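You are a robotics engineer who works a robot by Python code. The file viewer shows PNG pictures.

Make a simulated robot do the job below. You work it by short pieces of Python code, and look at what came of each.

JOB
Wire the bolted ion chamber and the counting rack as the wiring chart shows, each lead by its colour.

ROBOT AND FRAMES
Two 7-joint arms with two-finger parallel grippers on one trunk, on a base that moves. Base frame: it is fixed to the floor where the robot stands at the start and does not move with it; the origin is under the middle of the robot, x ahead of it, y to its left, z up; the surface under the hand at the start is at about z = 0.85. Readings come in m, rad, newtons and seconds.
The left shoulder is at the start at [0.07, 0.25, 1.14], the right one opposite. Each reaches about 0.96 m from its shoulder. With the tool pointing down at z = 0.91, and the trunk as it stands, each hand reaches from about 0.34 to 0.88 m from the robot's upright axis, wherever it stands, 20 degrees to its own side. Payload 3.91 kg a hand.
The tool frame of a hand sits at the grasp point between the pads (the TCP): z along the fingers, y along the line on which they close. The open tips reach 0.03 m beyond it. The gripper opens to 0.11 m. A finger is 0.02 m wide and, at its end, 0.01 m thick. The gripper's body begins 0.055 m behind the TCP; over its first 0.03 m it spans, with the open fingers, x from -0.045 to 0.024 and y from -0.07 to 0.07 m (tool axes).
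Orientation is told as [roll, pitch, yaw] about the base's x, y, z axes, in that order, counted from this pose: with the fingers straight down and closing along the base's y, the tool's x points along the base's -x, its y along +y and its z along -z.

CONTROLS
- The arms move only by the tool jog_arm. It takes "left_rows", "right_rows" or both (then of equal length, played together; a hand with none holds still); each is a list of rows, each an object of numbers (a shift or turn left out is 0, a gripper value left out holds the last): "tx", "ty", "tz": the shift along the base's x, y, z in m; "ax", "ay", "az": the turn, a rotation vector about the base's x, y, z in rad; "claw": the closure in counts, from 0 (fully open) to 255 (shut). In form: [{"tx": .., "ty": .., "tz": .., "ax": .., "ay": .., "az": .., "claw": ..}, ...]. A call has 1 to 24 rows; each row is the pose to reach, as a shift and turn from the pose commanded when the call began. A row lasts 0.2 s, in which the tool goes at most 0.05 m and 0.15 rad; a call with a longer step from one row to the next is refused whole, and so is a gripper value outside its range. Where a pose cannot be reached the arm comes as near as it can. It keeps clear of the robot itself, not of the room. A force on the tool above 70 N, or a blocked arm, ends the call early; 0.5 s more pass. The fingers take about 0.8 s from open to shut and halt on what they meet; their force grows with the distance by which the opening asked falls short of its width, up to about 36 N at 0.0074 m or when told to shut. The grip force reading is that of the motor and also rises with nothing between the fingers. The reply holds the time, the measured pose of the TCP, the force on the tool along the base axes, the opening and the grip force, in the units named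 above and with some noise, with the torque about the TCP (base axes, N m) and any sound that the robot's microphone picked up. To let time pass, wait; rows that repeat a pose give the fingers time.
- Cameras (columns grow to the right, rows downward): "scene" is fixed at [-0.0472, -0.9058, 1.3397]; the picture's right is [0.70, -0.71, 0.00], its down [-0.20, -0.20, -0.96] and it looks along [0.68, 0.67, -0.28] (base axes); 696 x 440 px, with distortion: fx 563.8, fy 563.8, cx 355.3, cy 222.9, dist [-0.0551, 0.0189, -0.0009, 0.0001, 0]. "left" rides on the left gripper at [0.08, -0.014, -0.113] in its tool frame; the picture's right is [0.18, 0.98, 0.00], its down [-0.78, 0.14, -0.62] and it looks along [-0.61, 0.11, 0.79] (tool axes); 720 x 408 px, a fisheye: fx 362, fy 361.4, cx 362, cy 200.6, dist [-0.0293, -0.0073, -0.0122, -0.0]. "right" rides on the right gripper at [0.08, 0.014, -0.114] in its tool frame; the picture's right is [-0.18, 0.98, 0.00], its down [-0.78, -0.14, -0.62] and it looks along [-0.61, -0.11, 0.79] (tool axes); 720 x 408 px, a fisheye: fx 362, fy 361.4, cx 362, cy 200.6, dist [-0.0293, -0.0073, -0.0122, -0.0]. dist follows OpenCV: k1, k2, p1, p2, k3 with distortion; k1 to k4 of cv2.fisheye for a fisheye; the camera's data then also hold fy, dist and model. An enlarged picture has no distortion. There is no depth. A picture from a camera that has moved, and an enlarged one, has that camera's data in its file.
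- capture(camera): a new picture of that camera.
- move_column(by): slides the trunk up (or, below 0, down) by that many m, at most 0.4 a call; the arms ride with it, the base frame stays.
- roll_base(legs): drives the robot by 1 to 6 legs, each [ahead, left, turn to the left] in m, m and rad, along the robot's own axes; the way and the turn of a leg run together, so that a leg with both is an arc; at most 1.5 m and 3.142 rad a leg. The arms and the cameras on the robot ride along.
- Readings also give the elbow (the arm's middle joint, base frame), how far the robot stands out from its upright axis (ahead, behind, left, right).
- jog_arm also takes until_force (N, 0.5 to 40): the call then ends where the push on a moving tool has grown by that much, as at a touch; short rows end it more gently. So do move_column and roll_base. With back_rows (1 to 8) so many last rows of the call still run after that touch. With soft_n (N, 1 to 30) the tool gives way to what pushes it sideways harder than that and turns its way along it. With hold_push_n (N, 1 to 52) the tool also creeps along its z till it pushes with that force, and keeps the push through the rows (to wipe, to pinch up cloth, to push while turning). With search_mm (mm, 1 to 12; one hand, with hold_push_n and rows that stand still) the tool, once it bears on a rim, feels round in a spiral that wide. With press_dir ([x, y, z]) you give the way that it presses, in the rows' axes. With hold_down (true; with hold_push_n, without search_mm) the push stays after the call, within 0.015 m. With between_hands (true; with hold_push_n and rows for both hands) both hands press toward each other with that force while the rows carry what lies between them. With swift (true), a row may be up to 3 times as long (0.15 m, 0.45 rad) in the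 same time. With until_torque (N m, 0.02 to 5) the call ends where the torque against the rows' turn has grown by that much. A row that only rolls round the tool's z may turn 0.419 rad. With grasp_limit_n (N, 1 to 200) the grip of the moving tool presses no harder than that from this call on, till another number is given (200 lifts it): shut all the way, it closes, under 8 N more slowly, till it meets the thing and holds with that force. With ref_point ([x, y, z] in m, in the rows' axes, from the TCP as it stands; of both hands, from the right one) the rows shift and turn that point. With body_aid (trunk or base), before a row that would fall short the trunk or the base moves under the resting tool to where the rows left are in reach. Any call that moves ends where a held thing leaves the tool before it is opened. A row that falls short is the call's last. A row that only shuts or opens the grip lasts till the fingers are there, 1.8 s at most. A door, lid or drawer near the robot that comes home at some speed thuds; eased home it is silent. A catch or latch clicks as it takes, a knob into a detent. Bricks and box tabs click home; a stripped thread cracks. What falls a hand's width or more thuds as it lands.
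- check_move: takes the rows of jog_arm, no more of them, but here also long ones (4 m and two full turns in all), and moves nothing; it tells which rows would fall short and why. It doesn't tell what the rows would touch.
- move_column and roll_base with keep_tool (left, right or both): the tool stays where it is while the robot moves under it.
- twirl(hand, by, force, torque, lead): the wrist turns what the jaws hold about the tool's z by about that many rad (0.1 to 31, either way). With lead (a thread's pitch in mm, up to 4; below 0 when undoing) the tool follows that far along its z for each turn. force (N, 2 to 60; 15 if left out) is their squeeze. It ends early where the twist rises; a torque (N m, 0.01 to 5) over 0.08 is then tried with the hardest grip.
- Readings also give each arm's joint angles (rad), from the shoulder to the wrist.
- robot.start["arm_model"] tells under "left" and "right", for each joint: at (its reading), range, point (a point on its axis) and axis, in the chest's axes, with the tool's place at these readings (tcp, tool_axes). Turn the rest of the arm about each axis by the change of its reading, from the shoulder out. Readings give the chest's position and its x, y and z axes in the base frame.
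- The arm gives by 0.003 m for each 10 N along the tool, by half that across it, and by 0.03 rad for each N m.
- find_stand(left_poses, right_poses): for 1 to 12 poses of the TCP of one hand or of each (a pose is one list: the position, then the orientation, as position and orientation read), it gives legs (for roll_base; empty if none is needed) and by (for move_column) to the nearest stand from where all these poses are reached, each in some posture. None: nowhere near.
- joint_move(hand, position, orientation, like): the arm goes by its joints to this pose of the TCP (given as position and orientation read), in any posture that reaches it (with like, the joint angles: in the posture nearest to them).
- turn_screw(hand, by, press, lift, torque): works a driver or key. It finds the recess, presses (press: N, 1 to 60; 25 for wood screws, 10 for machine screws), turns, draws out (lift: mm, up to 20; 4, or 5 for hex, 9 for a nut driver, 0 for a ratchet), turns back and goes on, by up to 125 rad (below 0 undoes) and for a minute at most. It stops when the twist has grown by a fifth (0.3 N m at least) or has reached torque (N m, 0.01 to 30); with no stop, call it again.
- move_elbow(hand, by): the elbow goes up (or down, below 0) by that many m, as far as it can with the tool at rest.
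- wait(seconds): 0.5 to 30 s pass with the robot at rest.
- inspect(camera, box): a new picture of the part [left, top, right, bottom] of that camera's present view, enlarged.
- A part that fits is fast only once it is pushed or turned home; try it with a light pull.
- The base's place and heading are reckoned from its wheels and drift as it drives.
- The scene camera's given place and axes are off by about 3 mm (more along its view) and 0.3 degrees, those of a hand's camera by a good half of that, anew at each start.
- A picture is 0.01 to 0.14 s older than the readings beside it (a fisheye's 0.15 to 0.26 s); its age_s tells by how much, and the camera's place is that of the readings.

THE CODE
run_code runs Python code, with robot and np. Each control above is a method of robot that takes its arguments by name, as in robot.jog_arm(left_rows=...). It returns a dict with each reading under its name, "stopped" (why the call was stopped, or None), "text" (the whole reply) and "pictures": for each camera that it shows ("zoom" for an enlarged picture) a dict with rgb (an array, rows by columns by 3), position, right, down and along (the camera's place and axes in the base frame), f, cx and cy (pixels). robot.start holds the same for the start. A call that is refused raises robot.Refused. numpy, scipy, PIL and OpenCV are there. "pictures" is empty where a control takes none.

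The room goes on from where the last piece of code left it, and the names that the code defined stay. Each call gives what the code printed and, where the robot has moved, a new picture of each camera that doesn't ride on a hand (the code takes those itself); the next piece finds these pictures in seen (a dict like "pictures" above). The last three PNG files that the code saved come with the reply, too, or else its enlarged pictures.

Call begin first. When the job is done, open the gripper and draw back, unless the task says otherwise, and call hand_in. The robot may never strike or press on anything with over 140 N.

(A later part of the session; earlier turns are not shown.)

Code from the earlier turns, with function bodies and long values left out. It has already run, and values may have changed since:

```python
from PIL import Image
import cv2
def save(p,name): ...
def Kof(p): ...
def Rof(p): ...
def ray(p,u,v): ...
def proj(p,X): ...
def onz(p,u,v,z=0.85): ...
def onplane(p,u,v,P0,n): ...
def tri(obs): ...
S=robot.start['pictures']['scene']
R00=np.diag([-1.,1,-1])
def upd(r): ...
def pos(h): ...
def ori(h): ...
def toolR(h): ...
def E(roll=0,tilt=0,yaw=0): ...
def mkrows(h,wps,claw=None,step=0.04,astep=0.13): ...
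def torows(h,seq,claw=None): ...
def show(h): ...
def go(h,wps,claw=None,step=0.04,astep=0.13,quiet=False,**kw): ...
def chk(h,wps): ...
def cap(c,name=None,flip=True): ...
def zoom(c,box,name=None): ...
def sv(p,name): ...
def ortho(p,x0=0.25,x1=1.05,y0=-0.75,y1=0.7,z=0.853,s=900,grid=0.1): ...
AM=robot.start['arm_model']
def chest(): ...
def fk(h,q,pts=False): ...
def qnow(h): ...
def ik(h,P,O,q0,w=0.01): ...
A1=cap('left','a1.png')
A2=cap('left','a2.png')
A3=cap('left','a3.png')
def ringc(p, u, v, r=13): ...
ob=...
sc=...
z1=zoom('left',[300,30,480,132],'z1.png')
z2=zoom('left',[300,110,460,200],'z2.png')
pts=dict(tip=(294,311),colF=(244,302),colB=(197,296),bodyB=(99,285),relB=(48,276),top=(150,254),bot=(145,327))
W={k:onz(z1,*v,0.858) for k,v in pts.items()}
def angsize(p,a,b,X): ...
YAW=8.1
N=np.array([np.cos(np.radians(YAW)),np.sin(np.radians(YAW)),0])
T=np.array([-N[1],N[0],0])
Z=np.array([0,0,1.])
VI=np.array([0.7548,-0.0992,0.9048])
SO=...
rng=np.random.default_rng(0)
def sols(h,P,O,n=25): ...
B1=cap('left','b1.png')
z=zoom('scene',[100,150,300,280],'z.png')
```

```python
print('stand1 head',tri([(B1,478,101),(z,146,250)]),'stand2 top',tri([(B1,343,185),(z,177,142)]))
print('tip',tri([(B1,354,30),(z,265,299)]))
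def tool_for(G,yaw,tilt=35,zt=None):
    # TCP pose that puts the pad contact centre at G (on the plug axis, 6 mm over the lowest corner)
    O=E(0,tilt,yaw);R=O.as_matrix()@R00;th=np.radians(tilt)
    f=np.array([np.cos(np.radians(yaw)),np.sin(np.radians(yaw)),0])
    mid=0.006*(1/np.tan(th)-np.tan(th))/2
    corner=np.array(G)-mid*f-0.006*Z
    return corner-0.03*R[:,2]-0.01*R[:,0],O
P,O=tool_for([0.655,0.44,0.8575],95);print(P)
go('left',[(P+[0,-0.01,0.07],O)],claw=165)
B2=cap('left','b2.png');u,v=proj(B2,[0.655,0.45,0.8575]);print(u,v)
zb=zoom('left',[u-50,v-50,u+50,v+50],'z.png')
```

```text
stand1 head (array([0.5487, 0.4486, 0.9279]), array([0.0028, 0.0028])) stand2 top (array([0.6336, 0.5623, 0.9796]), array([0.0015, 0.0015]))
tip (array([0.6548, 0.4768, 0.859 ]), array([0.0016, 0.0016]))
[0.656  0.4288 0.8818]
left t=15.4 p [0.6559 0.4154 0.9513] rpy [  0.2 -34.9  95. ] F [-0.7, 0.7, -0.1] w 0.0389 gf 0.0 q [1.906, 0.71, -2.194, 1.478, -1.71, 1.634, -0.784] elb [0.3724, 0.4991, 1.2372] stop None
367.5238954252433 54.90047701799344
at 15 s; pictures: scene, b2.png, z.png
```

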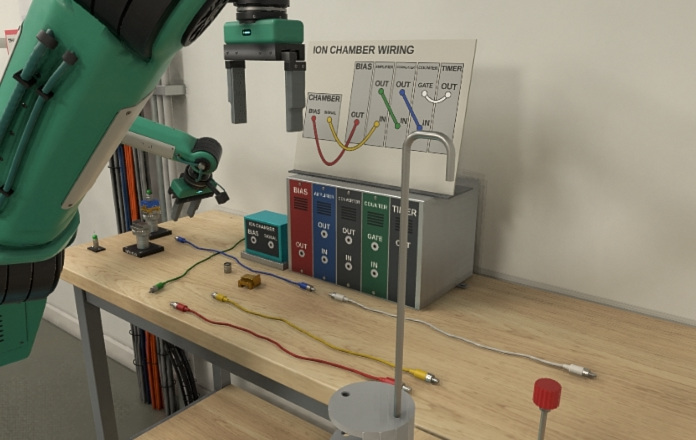

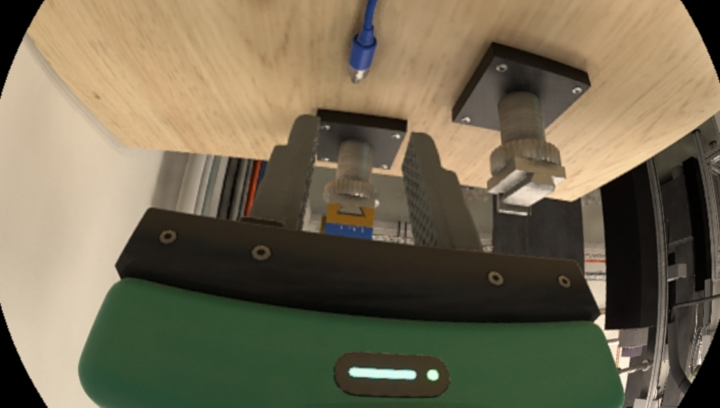

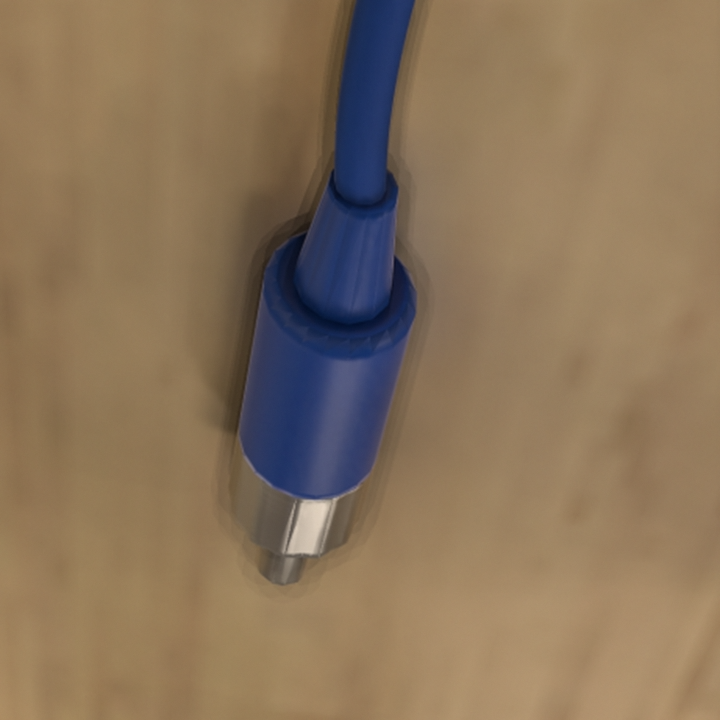

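```python
ZP=0.8575
a=onz(zb,341,293,ZP);b=onz(zb,283,566,ZP);c=onz(zb,363,188,ZP);print(a,b,c,np.linalg.norm(b-a),np.linalg.norm(c-a))
d=(b-c);yaw=np.degrees(np.arctan2(d[1],d[0]));d/=np.linalg.norm(d);print(yaw)
G=a+0.008*d;P,O=tool_for(G,yaw);print(G,P)
go('left',[(P+[0,0,0.03],O),(P+[0,0,0.012],O)])
r=go('left',[(P+[0,0,-0.006],O)],step=0.002,until_force=3)
B3=cap('left','b3.png');z=zoom('scene',[130,190,240,260],'z.png')
```

```text
[0.6591 0.4386 0.8575] [0.6557 0.4786 0.8575] [0.6602 0.4265 0.8575] 0.040159023402906835 0.012063316484295641
94.9905906344164
[0.6584 0.4465 0.8575] [0.6594 0.4354 0.8818]
left t=16.7 p [0.661  0.4377 0.8954] rpy [  0.2 -34.9  95. ] F [0.0, 0.1, 0.4] w 0.0389 gf 0.1 q [1.805, 0.726, -2.19, 1.429, -1.773, 1.56, -0.789] elb [0.3734, 0.5065, 1.2003] stop None
!! stopped/short stopped in row 9 (left hand): the force on the tool changed by as much as was asked; the commanded pose now lies on the row's line, as far along as the tool got 0.004275976957077813 0.003583018187904172
time_s: 19.0
left_position: [0.6592, 0.4362, 0.88]
left_orientation: [0.003, -0.609, 1.658]
left_ft_force: [-1.0, -0.1, 0.4]
left_wrist_torque: [0.01, -0.05, 0.0]
left_width: 0.0389
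left_finger_force: 0.8
left_joint angles: [1.78, 0.719, -2.19, 1.426, -1.784, 1.545, -0.771]
left_elbow: [0.3793, 0.5011, 1.1925]
right_position: [0.3972, -0.3017, 1.2812]
right_orientation: [0.002, 0.0, 0.0]
right_ft_force: [1.1, -0.2, 0.8]
right_wrist_torque: [-0.04, -0.01, -0.01]
right_width: 0.11
right_finger_force: 0.0
right_joint angles: [-0.148, 2.271, 0.754, 1.946, -0.719, 1.719, -2.368]
right_elbow: [0.1245, -0.5449, 1.4028]
left joints allow a turn about the tool's z of: [2.094, -3.84]
trunk travel left (down, up): [-0.575, 0.365]
robot x, y, heading: [-0.0017, 0.0021, -0.004]
stands out: [0.726, 0.29, 0.587, 0.634]
chest position: [0.0042, 0.0003, 1.1393]
chest axes: [[1.0, 0.0, -0.0033], [0.0, 1.0, 0.0], [0.0033, 0.0, 1.0]]
stopped in row 9 (left hand): the force on the tool changed by as much as was asked; the commanded pose now lies on the row's line, as far along as the tool got
left t=19.0 p [0.6592 0.4362 0.88  ] rpy [  0.2 -34.9  95. ] F [-1.0, -0.1, 0.4] w 0.0389 gf 0.8 q [1.78, 0.719, -2.19, 1.426, -1.784, 1.545, -0.771] elb [0.3793, 0.5011, 1.1925] stop stopped in row 9 (left hand): the force on the tool changed by as much as was asked; the commanded pose now lies on the row's line, as far along as the tool got
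at 19 s; pictures: scene, b3.png, z.png
```

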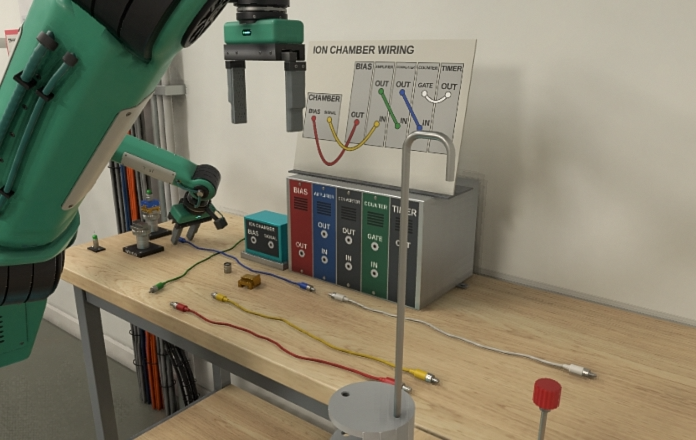

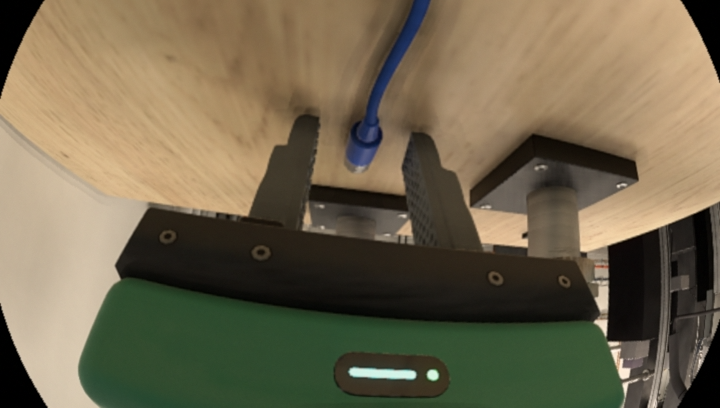

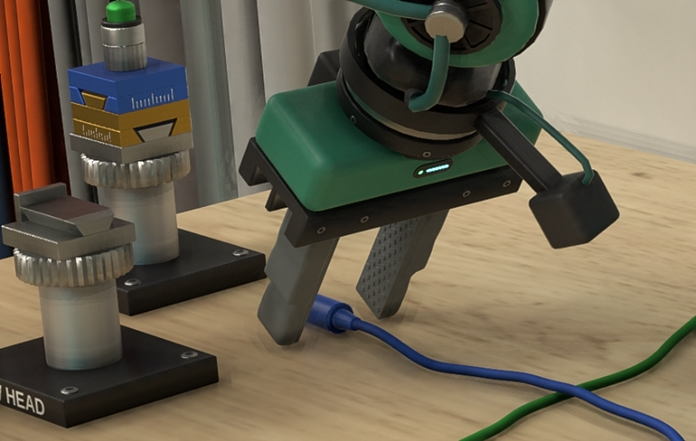

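```python
def grip(h,c,n=1,**kw):
    r=upd(robot.jog_arm(**{h+'_rows':[dict(claw=c)]*n},**kw));show(h);return r
def rel(h,d,**kw): return go(h,[(pos(h)+np.array(d,float),None)],**kw)
rel('left',[0,0.002,0.0012])
grip('left',255,2)
rel('left',[0,-0.01,0.06],step=0.015)
B4=cap('left','b4.png');z=zoom('scene',[130,170,250,270],'z.png');zb=zoom('left',[310,90,420,200],'z2.png')
```

```text
left t=20.0 p [0.658  0.4378 0.883 ] rpy [  0.2 -34.9  95. ] F [-0.1, -0.1, -0.1] w 0.0389 gf 0.0 q [1.784, 0.724, -2.19, 1.431, -1.784, 1.546, -0.773] elb [0.3758, 0.504, 1.1925] stop None
left t=21.0 p [0.6583 0.438  0.883 ] rpy [  0.2 -34.9  94.8] F [-1.3, -0.4, 0.3] w 0.0125 gf 35.8 q [1.784, 0.724, -2.19, 1.429, -1.784, 1.546, -0.775] elb [0.3758, 0.504, 1.1925] stop None
left t=22.4 p [0.6575 0.4264 0.9416] rpy [  0.2 -34.9  94.8] F [-0.2, 1.1, 0.0] w 0.0125 gf 36.3 q [1.871, 0.735, -2.159, 1.47, -1.747, 1.639, -0.799] elb [0.3673, 0.505, 1.2209] stop None
at 22 s; pictures: scene, b4.png, z.png, z2.png
```

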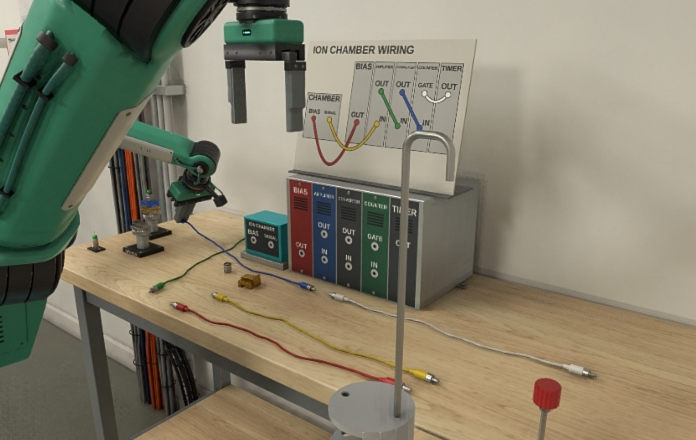

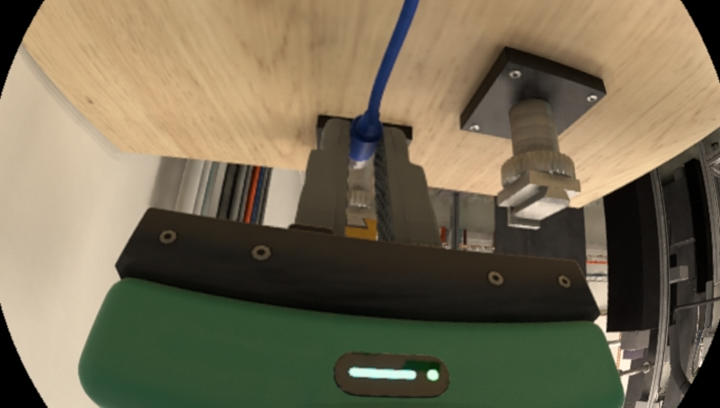

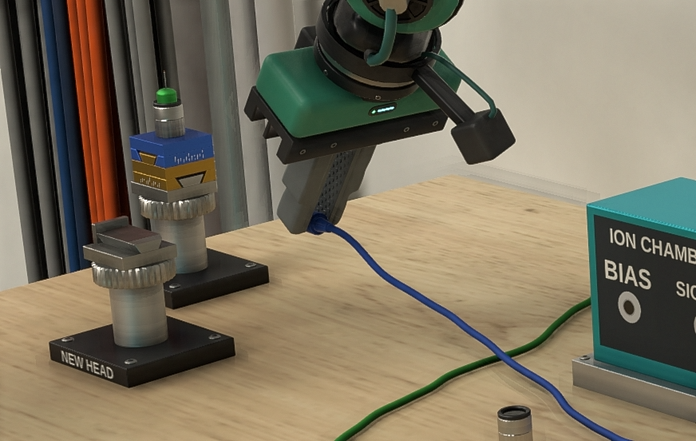

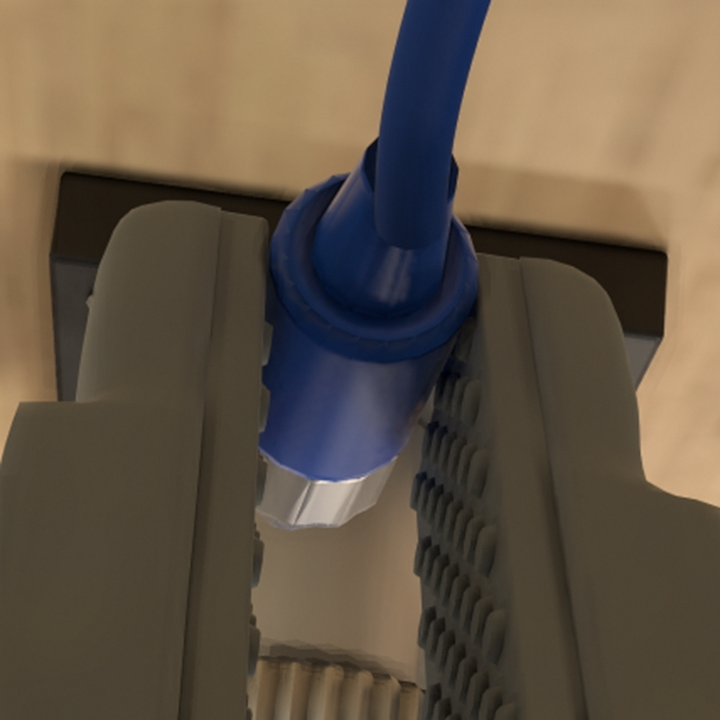

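```python
chk('left',[([0.67,0.38,1.15],None),([0.67,0.38,1.42],None),([0.52,0.34,1.42],E(0,35,30))])
go('left',[([0.67,0.39,1.05],None),([0.675,0.36,1.22],None)],step=0.015)
z=zoom('scene',[130,90,400,320],'z.png')
```

```text
every row is in reach
left t=27.3 p [0.6767 0.3611 1.2224] rpy [  0.2 -34.9  94.8] F [0.1, 0.3, 0.6] w 0.0125 gf 36.8 q [2.218, 0.522, -2.087, 1.208, -1.525, 1.972, -1.051] elb [0.3609, 0.4361, 1.348] stop None
at 27 s; pictures: scene, z.png
```

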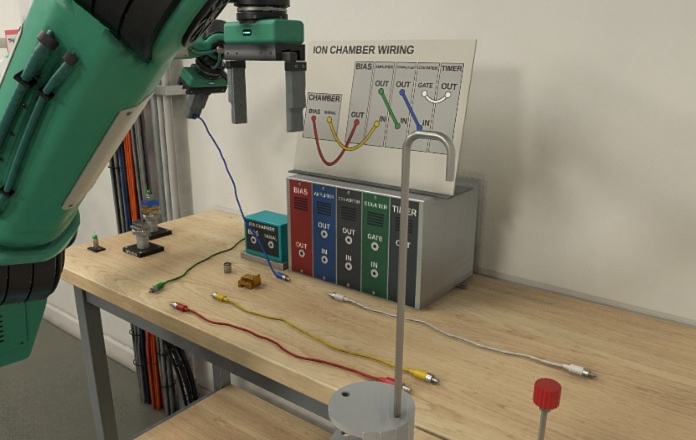

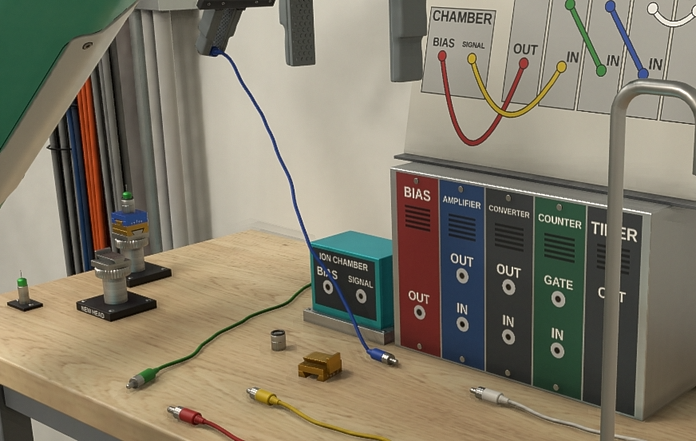

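```python
go('left',[([0.67,0.40,1.30],None),([0.665,0.43,1.35],None)],step=0.01)
z=zoom('scene',[100,30,400,320],'z.png')
```

```text
left t=30.7 p [0.6641 0.4284 1.3499] rpy [  0.2 -34.8  94.8] F [-0.4, -0.1, -0.6] w 0.0125 gf 36.2 q [2.381, 0.471, -2.208, 0.929, -1.517, 2.025, -1.395] elb [0.3284, 0.4167, 1.3961] stop None
at 32 s; pictures: scene, z.png
```

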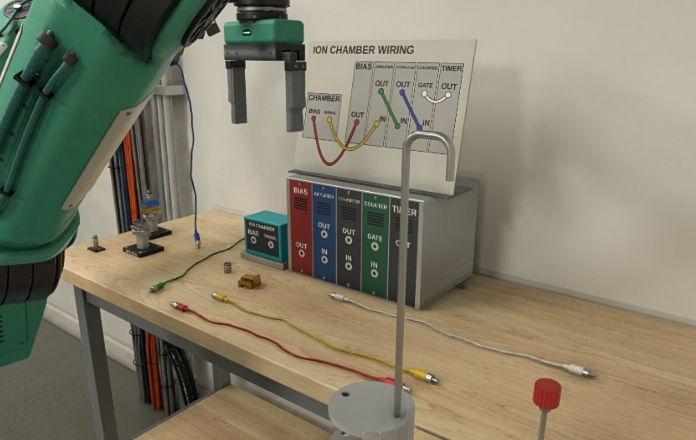

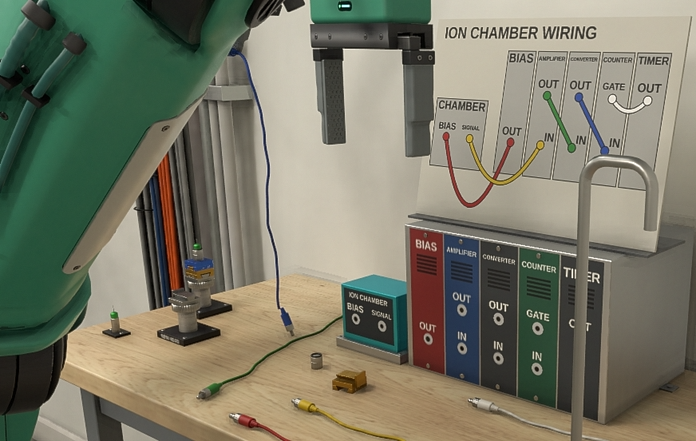

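```python
chk('left',[([0.66,0.41,1.39],None),([0.51,0.33,1.39],E(0,35,25)),([0.51,0.33,1.35],None),([0.84,0.49,0.92],None),([0.84,0.49,0.885],None)])
go('left',[([0.66,0.41,1.385],None),([0.51,0.33,1.385],E(0,35,25))],step=0.01,astep=0.06)
upd(robot.wait(seconds=2))
z=zoom('scene',[60,130,300,320],'z.png')
```

```text
every row is in reach
left t=39.0 p [0.5121 0.3297 1.3861] rpy [ -0.3 -35.1  25. ] F [0.0, -0.5, -0.4] w 0.0125 gf 36.5 q [2.74, 0.853, -1.976, 1.742, -1.354, 1.744, -1.983] elb [0.1891, 0.5393, 1.3908] stop None
at 42 s; pictures: scene, z.png
```

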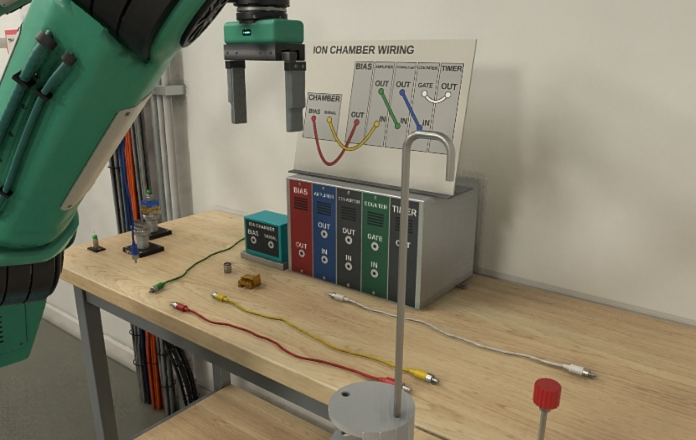

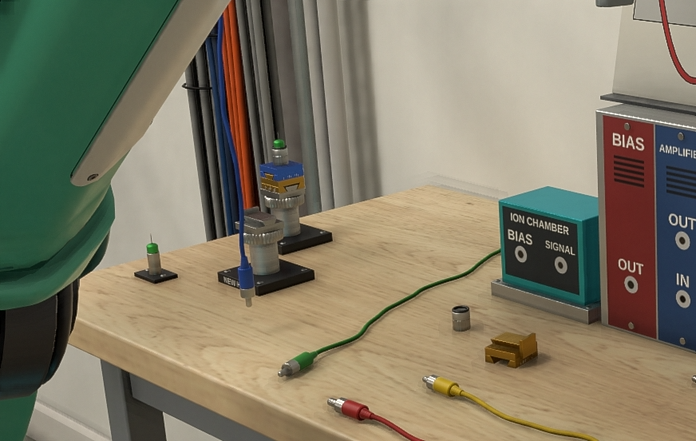

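```python
print(onz(z,248,305,0.875))
go('left',[([0.515,0.33,1.36],None),([0.56,0.345,1.30],None),([0.70,0.41,1.13],None)],step=0.012)
z=zoom('scene',[60,130,300,320],'z.png')
```

```text
[0.4766 0.3357 0.875 ]
left t=49.6 p [0.6999 0.4118 1.1299] rpy [ -0.2 -34.9  25. ] F [0.0, 0.1, -0.6] w 0.0125 gf 36.4 q [2.267, 0.902, -2.183, 1.625, -1.709, 1.218, -2.009] elb [0.2767, 0.5521, 1.2939] stop None
at 50 s; pictures: scene, z.png
```

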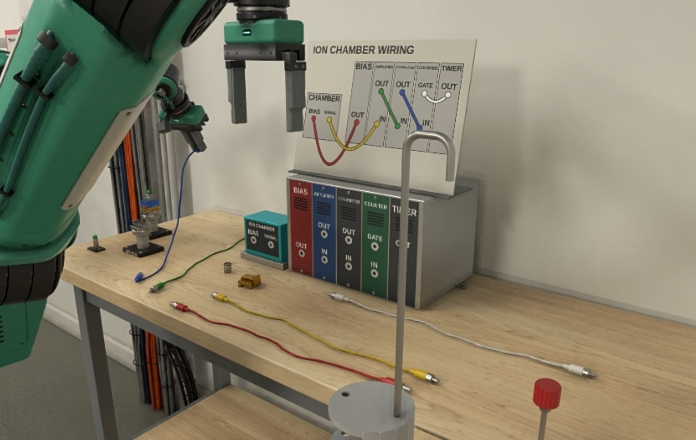

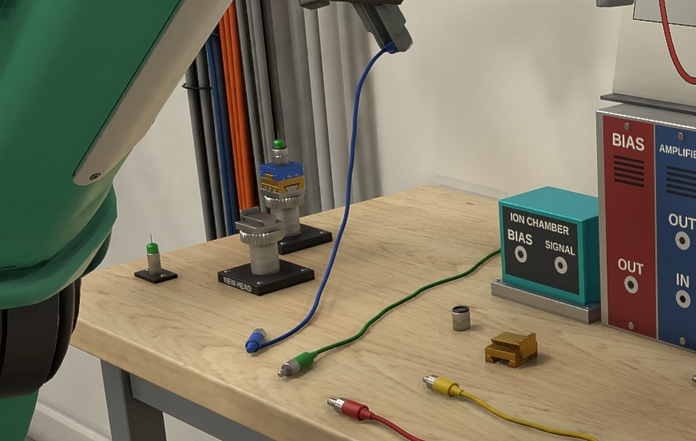

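```python
go('left',[([0.80,0.465,0.98],None),([0.835,0.485,0.90],None)],step=0.012)
go('left',[([0.835,0.485,0.8835],None)],step=0.004)
grip('left',175,3)
rel('left',[-0.03,-0.014,0.07],step=0.02)
C1=cap('left','c1.png');z=zoom('scene',[60,130,300,320],'z.png')
```

```text
left t=54.8 p [0.835  0.4867 0.8981] rpy [ -0.1 -34.8  25.2] F [0.4, -0.5, 0.3] w 0.0125 gf 36.2 q [1.695, 0.709, -2.114, 1.005, -1.731, 0.794, -2.217] elb [0.3839, 0.4973, 1.1719] stop None
left t=56.3 p [0.8335 0.4836 0.8837] rpy [ -0.1 -34.8  25.2] F [0.1, -0.3, 0.1] w 0.0125 gf 35.6 q [1.672, 0.702, -2.119, 1.002, -1.747, 0.775, -2.196] elb [0.3861, 0.4965, 1.1656] stop None
left t=57.3 p [0.8335 0.4834 0.8841] rpy [ -0.1 -35.3  24.9] F [-0.9, -0.7, -0.2] w 0.0345 gf 0.0 q [1.676, 0.702, -2.122, 1.007, -1.759, 0.773, -2.183] elb [0.3842, 0.4951, 1.1635] stop None
left t=58.7 p [0.8047 0.4702 0.9531] rpy [  0.1 -35.3  24.9] F [0.5, 0.1, -0.1] w 0.0345 gf 0.0 q [1.841, 0.785, -2.152, 1.216, -1.791, 0.887, -2.114] elb [0.3569, 0.5191, 1.2089] stop None
at 59 s; pictures: scene, c1.png, z.png
```

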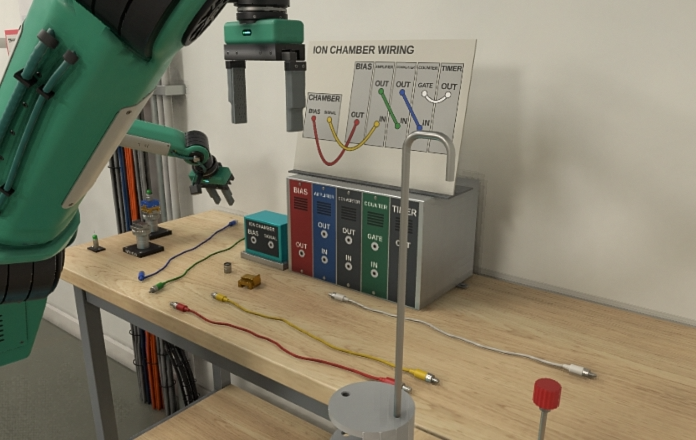

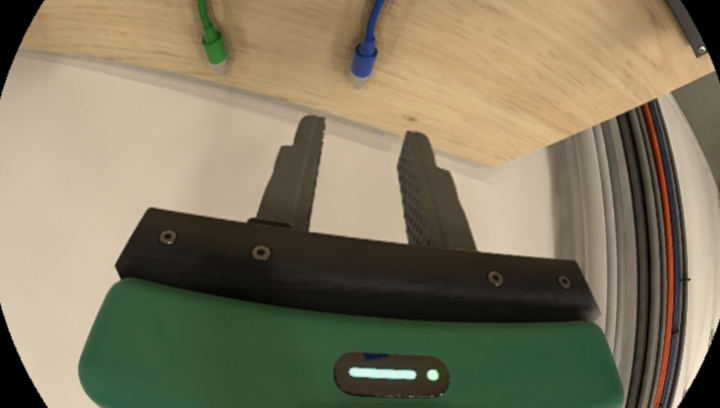

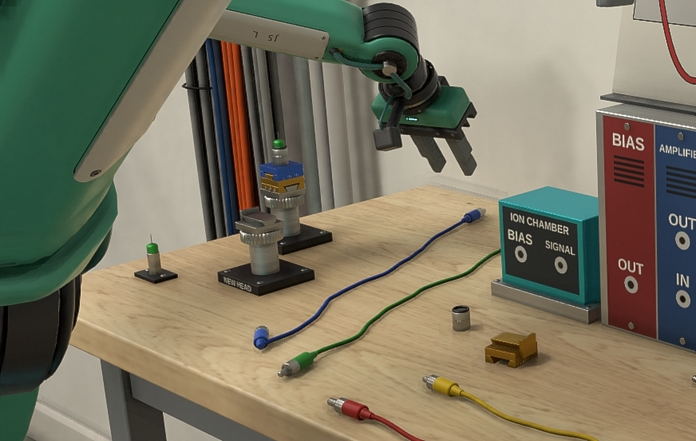

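```python
PROF=[(0.0,0.0015),(0.0015,0.0029),(0.011,0.0029),(0.011,0.0072),(0.021,0.0072),(0.021,0.0075),(0.042,0.0075),(0.042,0.005),(0.053,0.0035)]
def circ(c,d,r,n=40):
    a=np.cross(d,[0,0,1.]) if abs(d[2])<0.9 else np.cross(d,[1.,0,0]);a/=np.linalg.norm(a);b=np.cross(d,a);t=np.linspace(0,2*np.pi,n)
    return c+r*(np.outer(np.cos(t),a)+np.outer(np.sin(t),b))
def draw(im,p,pts,col):
    uv=proj(p,pts);cv2.polylines(im,[np.round(uv*8).astype(np.int32)],False,col,1,cv2.LINE_AA,3)
def overlay(p,plugs=(),socks=(),name='ov.png'):
    im=p['rgb'].copy()
    for tip,d in plugs:
        for s,r in [PROF[i] for i in (1,3,5,6,8)]: draw(im,p,circ(tip-s*d,d,r),(255,0,255))
    for c in socks:
        draw(im,p,circ(c,N,0.0035),(0,255,255));draw(im,p,circ(c,N,0.0092),(0,255,255))
    Image.fromarray(im).save(name)
def zoomat(c,X,half=50,name=None,p=None):
    p=p or cap(c);u,v=proj(p,X);H,W=p['rgb'].shape[:2]
    hv=half if c!='scene' else half*440/696
    u=np.clip(u,half,W-half);v=np.clip(v,hv,H-hv)
    return zoom(c,[u-half,v-hv,u+half,v+hv],name)
def dirv(yaw): return np.array([np.cos(np.radians(yaw)),np.sin(np.radians(yaw)),0])
def look(h,G,yaw,claw=165,via=()):
    P,O=tool_for([G[0],G[1],ZP],yaw)
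    go(h,list(via)+[(P-0.02*dirv(yaw)+[0,0,0.06],O)],claw=claw)
    p=cap(h,'full.png');return zoomat(h,[G[0],G[1],ZP],55,'z.png',p)
go('left',[([0.72,0.42,1.08],None),([0.56,0.15,1.08],E(0,35,80))])
zb=look('left',[0.521,0.042],95)
```

```text
left t=62.5 p [0.5568 0.1492 1.0827] rpy [ -0.2 -35.   80.4] F [-0.2, 0.1, -0.3] w 0.0345 gf 0.1 q [2.154, 0.349, -2.032, 1.777, -1.365, 1.794, -0.508] elb [0.3949, 0.3727, 1.3418] stop None
left t=64.2 p [0.5302 0.0129 0.9387] rpy [  0.1 -35.2  95.1] F [-0.3, 0.0, -0.3] w 0.0384 gf 0.0 q [1.883, -0.003, -2.061, 1.543, -1.267, 1.724, -0.091] elb [0.4556, 0.2333, 1.2556] stop None
at 64 s; pictures: scene, full.png, z.png
```

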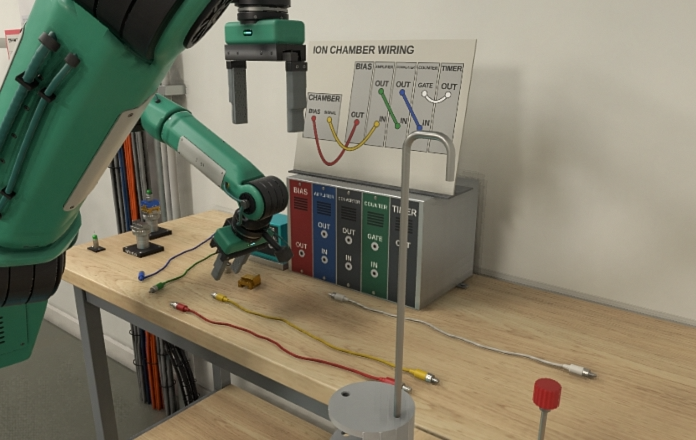

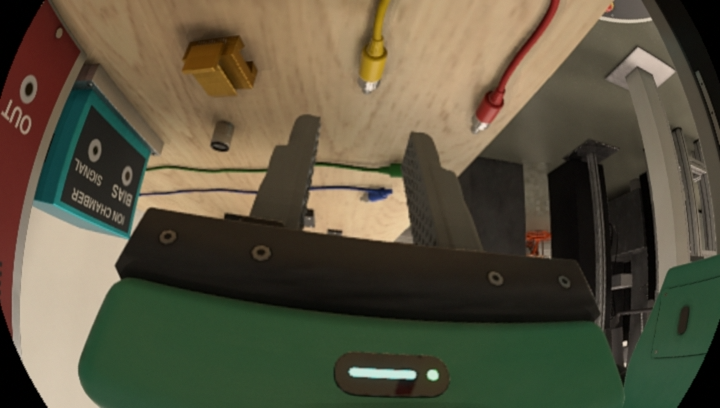

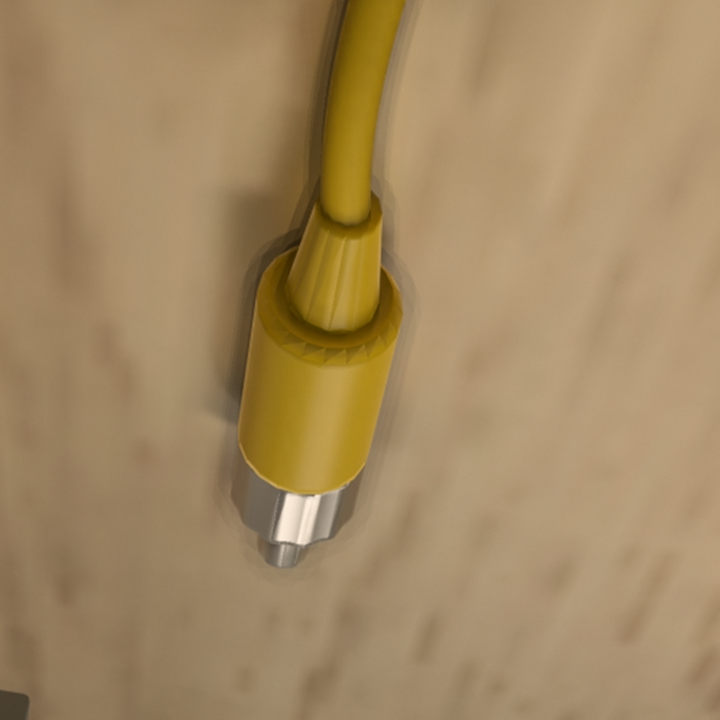

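```python
def fitplug(p,relief,rear,tip,z=None):
    z=ZP if z is None else z
    a=onz(p,*rear,z);b=onz(p,*tip,z);c=onz(p,*relief,z)
    d=b-c;yaw=np.degrees(np.arctan2(d[1],d[0]));d/=np.linalg.norm(d)
    t=((a+0.0415*d)*2+(c+0.053*d))/3
    print('lens',np.linalg.norm(b-a),np.linalg.norm(c-a),'yaw',yaw,'tip',t)
    return t,yaw
def settle(h,P,O,tol=0.0008,n=4):
    for i in range(n):
        e=np.linalg.norm(pos(h)-P);ae=(ori(h)*O.inv()).magnitude()
        if e<tol and ae<0.008: break
        go(h,[(pos(h)+(P-pos(h))*0.8,O)],quiet=True)
    print('settled',i,(pos(h)-P)*1000,np.degrees((ori(h)*O.inv()).as_rotvec()))
tip,yaw=fitplug(zb,(350,209),(330,301),(283,552))
overlay(zb,[(tip,dirv(yaw))],name='ov0.png')
G=tip-0.034*dirv(yaw);P,O=tool_for(G,yaw)
go('left',[(P+[0,0,0.03],O),(P+[0,0,0.012],O)],step=0.02)
settle('left',P+[0,0,0.012],O)
go('left',[(P,O)],step=0.003,until_force=4)
zc=zoomat('left',G,55);overlay(zc,[(tip,dirv(yaw))],name='ov1.png')
print(P)
```

```text
lens 0.04026440293216523 0.011494164198898335 yaw 97.71387101473708 tip [0.521  0.0714 0.8575]
left t=65.5 p [0.5268 0.0259 0.8927] rpy [ -0.4 -35.   97.6] F [0.4, -1.0, 0.0] w 0.0384 gf 0.1 q [1.815, 0.009, -2.105, 1.55, -1.309, 1.669, -0.035] elb [0.4594, 0.2352, 1.2251] stop None
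settled 3 [-1.3996 -1.0986 -0.2103] [ 0.2793 -0.2928 -0.0261]
left t=68.8 p [0.5284 0.027  0.8817] rpy [  0.3 -34.8  97.6] F [0.4, 0.3, -0.4] w 0.0384 gf 0.1 q [1.794, 0.01, -2.115, 1.536, -1.318, 1.66, -0.04] elb [0.4632, 0.2361, 1.2183] stop None
[0.5271 0.0266 0.8818]
at 69 s; pictures: scene, ov0.png, ov1.png
```

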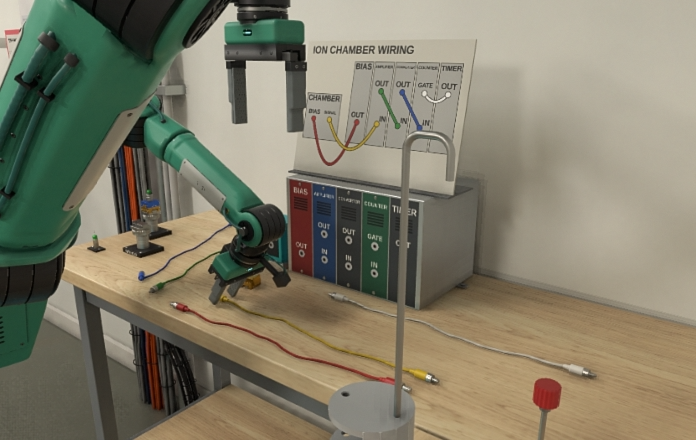

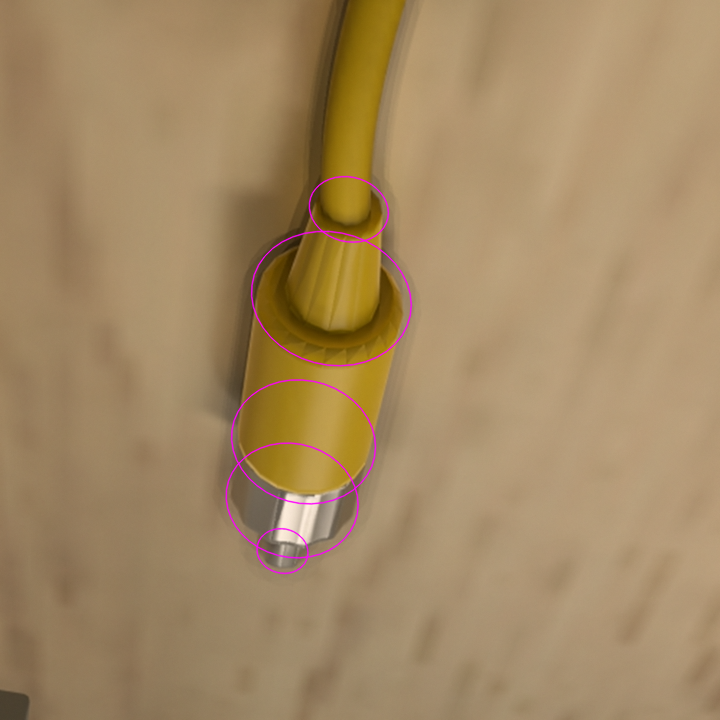

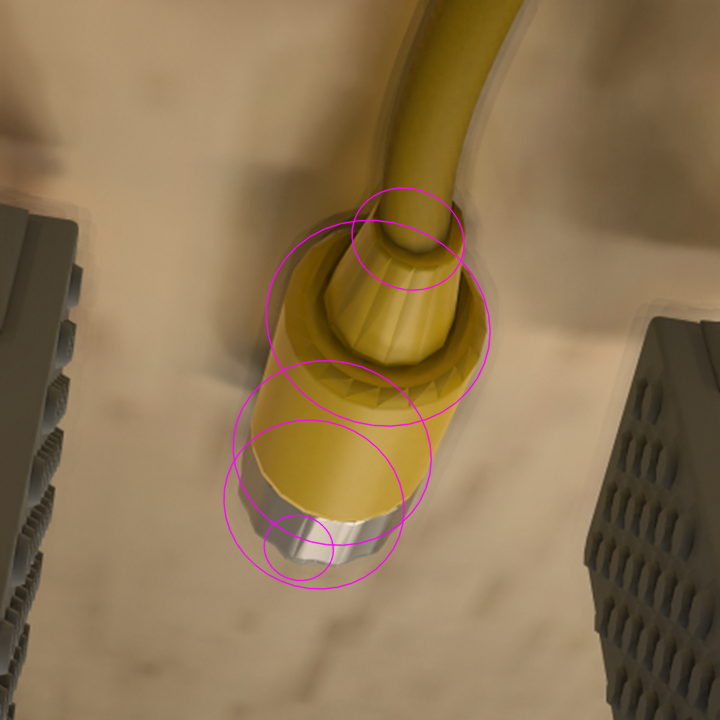

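```python
PROF=[(0.0,0.0015),(0.0015,0.0027),(0.011,0.0027),(0.011,0.0066),(0.021,0.0066),(0.021,0.007),(0.041,0.007),(0.041,0.005),(0.053,0.003)]
ZP=0.857
HOLD={}
def take(h,tip):
    grip(h,255,2)
    R=toolR(h);t=R.T@(np.array([tip[0],tip[1],ZP])-pos(h));t[1]=0
    f=np.cross(R[:,1],Z);f/=np.linalg.norm(f)
    HOLD[h]=(t,R.T@f);print('hold',HOLD[h])
def plugnow(h):
    R=toolR(h);return pos(h)+R@HOLD[h][0],R@HOLD[h][1]
take('left',tip)
rel('left',[0.002,-0.01,0.06],step=0.015)
t,d=plugnow('left');print(t,d)
zc=zoomat('left',t-0.03*d,55);overlay(zc,[(t,d)],name='ov0.png')
zs=zoomat('scene',t-0.02*d,40);overlay(zs,[(t,d)],name='ov1.png')
```

```text
left t=69.5 p [0.528  0.028  0.8808] rpy [  0.5 -35.1  97.6] F [-0.6, 0.3, -0.6] w 0.0122 gf 35.9 q [1.792, 0.009, -2.115, 1.532, -1.318, 1.66, -0.042] elb [0.4647, 0.2348, 1.2155] stop None
hold (array([-0.0223,  0.    ,  0.0447]), array([-0.8185,  0.    ,  0.5745]))
left t=70.9 p [0.5311 0.0183 0.9413] rpy [  0.5 -35.1  97.6] F [0.2, 0.4, -0.7] w 0.0122 gf 35.8 q [1.887, 0.01, -2.065, 1.534, -1.243, 1.728, -0.072] elb [0.4536, 0.235, 1.2532] stop None
[0.525  0.0618 0.9175] [-0.1364  0.9907  0.    ]
at 71 s; pictures: scene, ov0.png, ov1.png
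```

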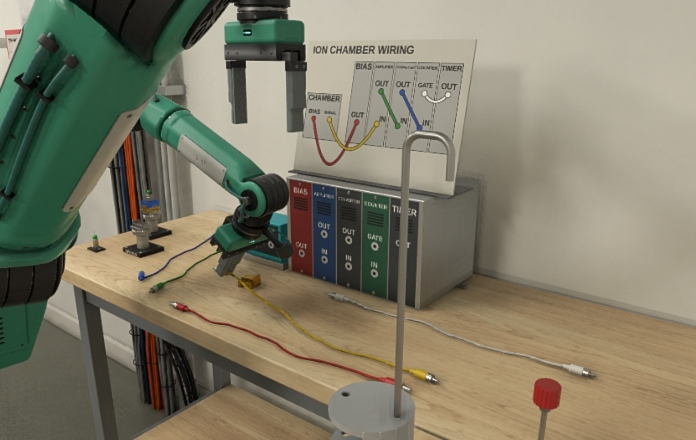

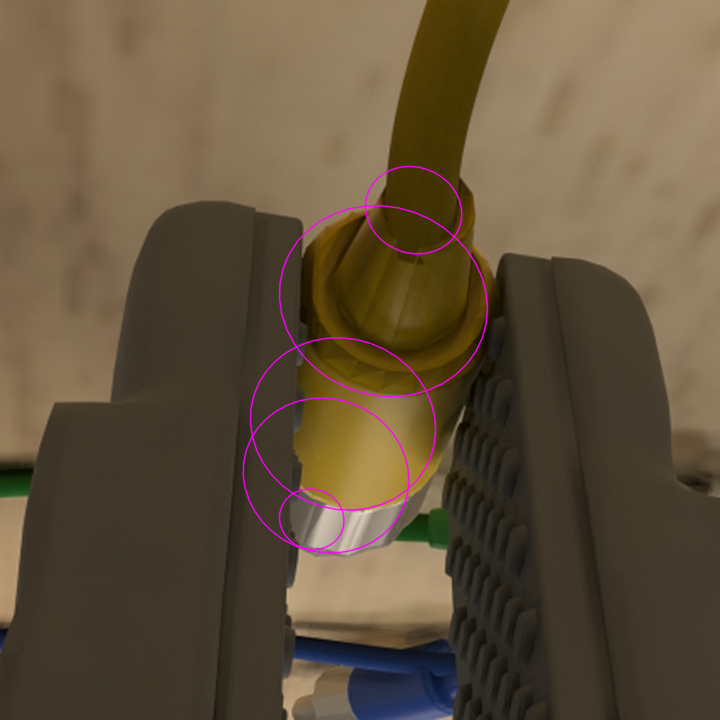

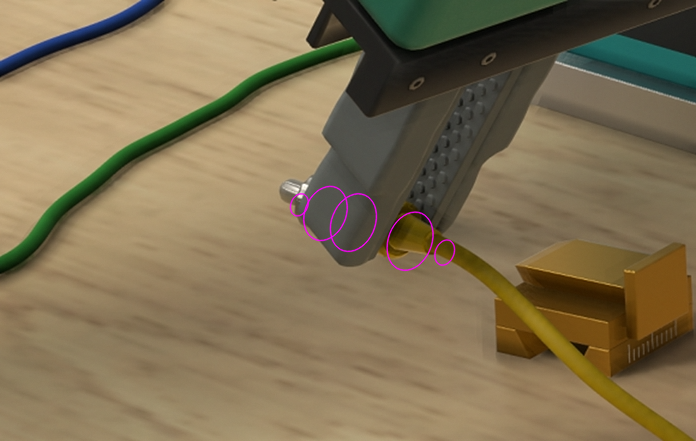

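```python
HOLD['left'][0][1]=0.001
def pose_for_tip(h,X,yaw=None,pitch=0):
    yaw=YAW if yaw is None else yaw
    t,d=HOLD[h];tilt=np.degrees(np.arctan2(d[2],-d[0]))
    O=E(0,tilt+pitch,yaw);return np.array(X)-(O.as_matrix()@R00)@t,O
P,O=pose_for_tip('left',SO['CS']-0.025*N);print(P)
go('left',[([0.54,0.02,1.06],None),([0.60,0.08,1.07],E(0,35,40)),(P+[0,0,0.10],O)],step=0.02,astep=0.1)
z=zoom('scene',[150,180,460,400],'z.png')
```

```text
[0.6537 0.1224 0.9274]
left t=76.0 p [0.6533 0.1215 1.0281] rpy [ -0.6 -34.9   8.3] F [-0.1, 0.1, -0.2] w 0.0122 gf 36.2 q [2.073, 0.497, -2.084, 1.854, -1.855, 1.136, -1.566] elb [0.388, 0.4242, 1.3065] stop None
at 76 s; pictures: scene, z.png
```

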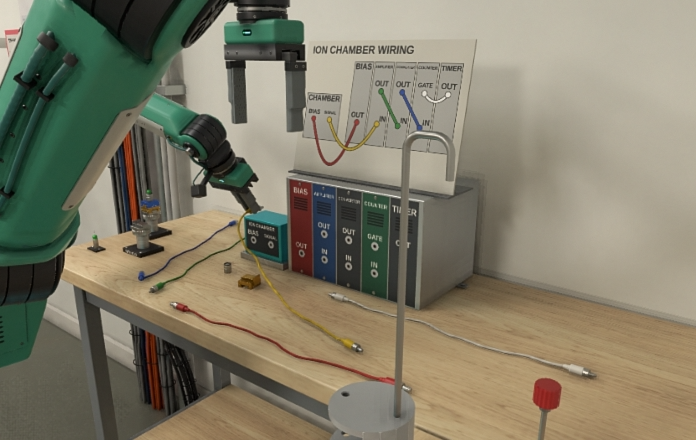

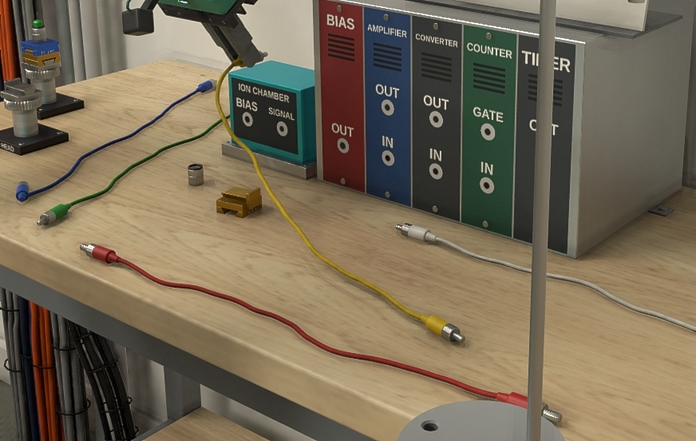

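```python
P,O=pose_for_tip('left',SO['CS']-0.018*N+0.012*Z)
go('left',[(P+[0,0,0.04],O),(P,O)],step=0.012)
t,d=plugnow('left');print(t,d)
pl=cap('left','full.png')
zc=zoomat('left',t,55,p=pl);overlay(zc,[(t,d)],[SO['CS']],name='ov0.png')
zs=zoomat('scene',t-0.03*d,50);overlay(zs,[(t,d)],[SO['CS']],name='ov1.png')
```

```text
left t=78.3 p [0.6611 0.1236 0.938 ] rpy [  0.5 -34.8   8.1] F [-0.7, -0.5, 0.4] w 0.0123 gf 35.9 q [1.936, 0.456, -2.159, 1.826, -2.023, 1.075, -1.449] elb [0.4135, 0.4136, 1.2576] stop None
[0.7043 0.1311 0.914 ] [ 0.9893  0.1461 -0.005 ]
at 78 s; pictures: scene, full.png, ov0.png, ov1.png
```

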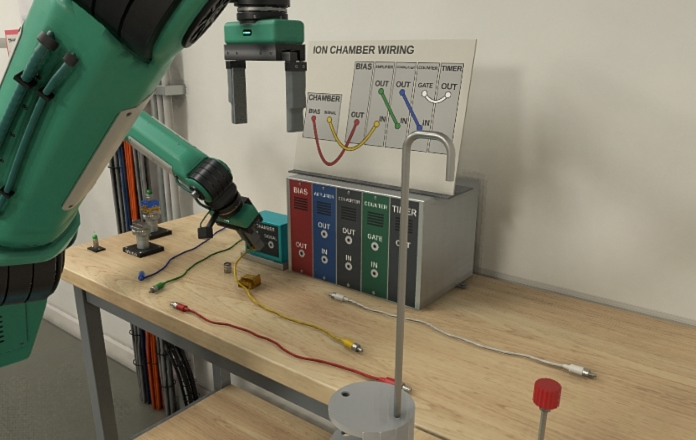

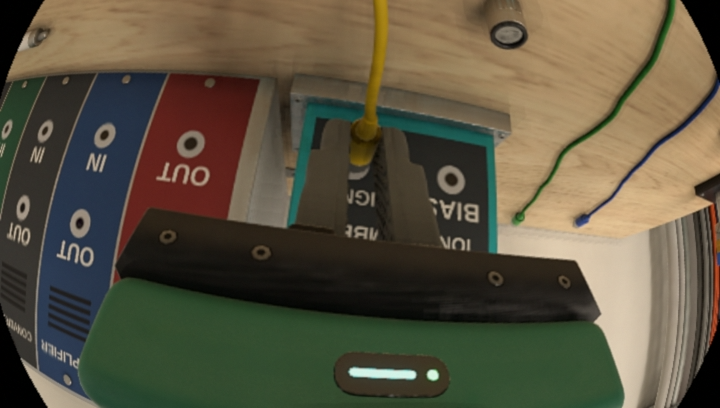

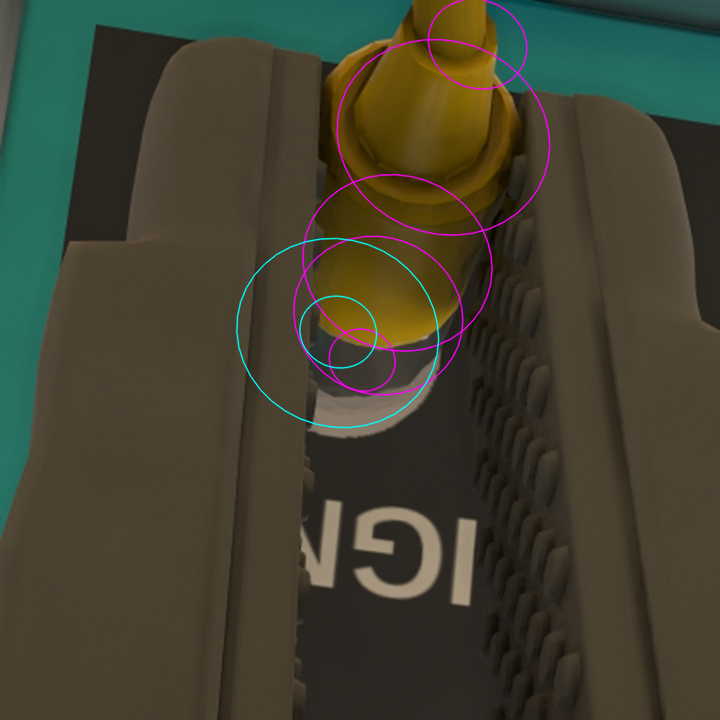

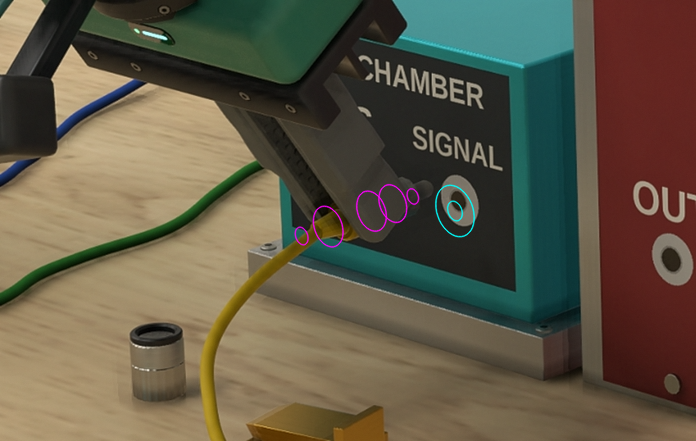

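```python
rows=[]
for i in range(6):
    r=upd(robot.wait(seconds=0.5));c=robot.capture(camera='left');p=c['pictures']['left']
    R=toolR('left');print(pos('left'),np.degrees(r['left_orientation']).round(2),'cam',p['position'],R.T@(p['position']-pos('left')),p['along'],r['left_ft_force'],ringc(p,451,180,22))
    rows.append((R.T@(p['position']-pos('left')),R.T@Rof(p).T))
print(c.keys());print(np.mean([x[0] for x in rows],0));print(np.mean([x[1] for x in rows],0))
```

```text
[0.6612 0.1238 0.938 ] [  0.46 -34.78   8.14] cam [0.535  0.0898 0.9862] [ 0.0791 -0.0149 -0.1137] [ 0.9199  0.2501 -0.302 ] [-0.1, -0.5, 0.7] (450.19515736897785, 179.64203898111978)
[0.6613 0.1239 0.938 ] [  0.52 -34.78   8.25] cam [0.535  0.0899 0.9863] [ 0.0791 -0.0145 -0.1139] [ 0.9199  0.2502 -0.3019] [0.0, 0.0, 0.4] (450.11674372355145, 179.487912495931)
[0.6613 0.1239 0.9381] [  0.52 -34.78   8.25] cam [0.535  0.0899 0.9863] [ 0.0792 -0.0145 -0.1138] [ 0.9199  0.2501 -0.3019] [-0.4, 0.4, 0.0] (450.12871805826825, 179.46698506673178)
[0.6613 0.1238 0.938 ] [  0.52 -34.84   8.19] cam [0.535  0.0899 0.9863] [ 0.079  -0.0145 -0.1139] [ 0.9199  0.2501 -0.3019] [0.5, -0.1, -1.1] (450.14063771565753, 179.47745768229166)
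[0.6613 0.1238 0.938 ] [  0.52 -34.84   8.19] cam [0.535  0.0899 0.9863] [ 0.079  -0.0145 -0.1139] [ 0.9199  0.2501 -0.3019] [0.5, 0.6, 0.3] (450.1554641723633, 179.50549825032553)
[0.6613 0.1238 0.938 ] [  0.52 -34.84   8.19] cam [0.535  0.0899 0.9863] [ 0.079  -0.0145 -0.1139] [ 0.9199  0.2501 -0.3019] [-0.2, 0.3, 0.6] (450.1618283589681, 179.49727376302084)
dict_keys(['stopped', 'text', 'taken', 'pictures'])
[ 0.0791 -0.0146 -0.1139]
[[ 0.1792 -0.7762 -0.6045]
 [ 0.9838  0.142   0.1093]
 [ 0.0009 -0.6144  0.789 ]]
at 81 s; pictures: scene
```

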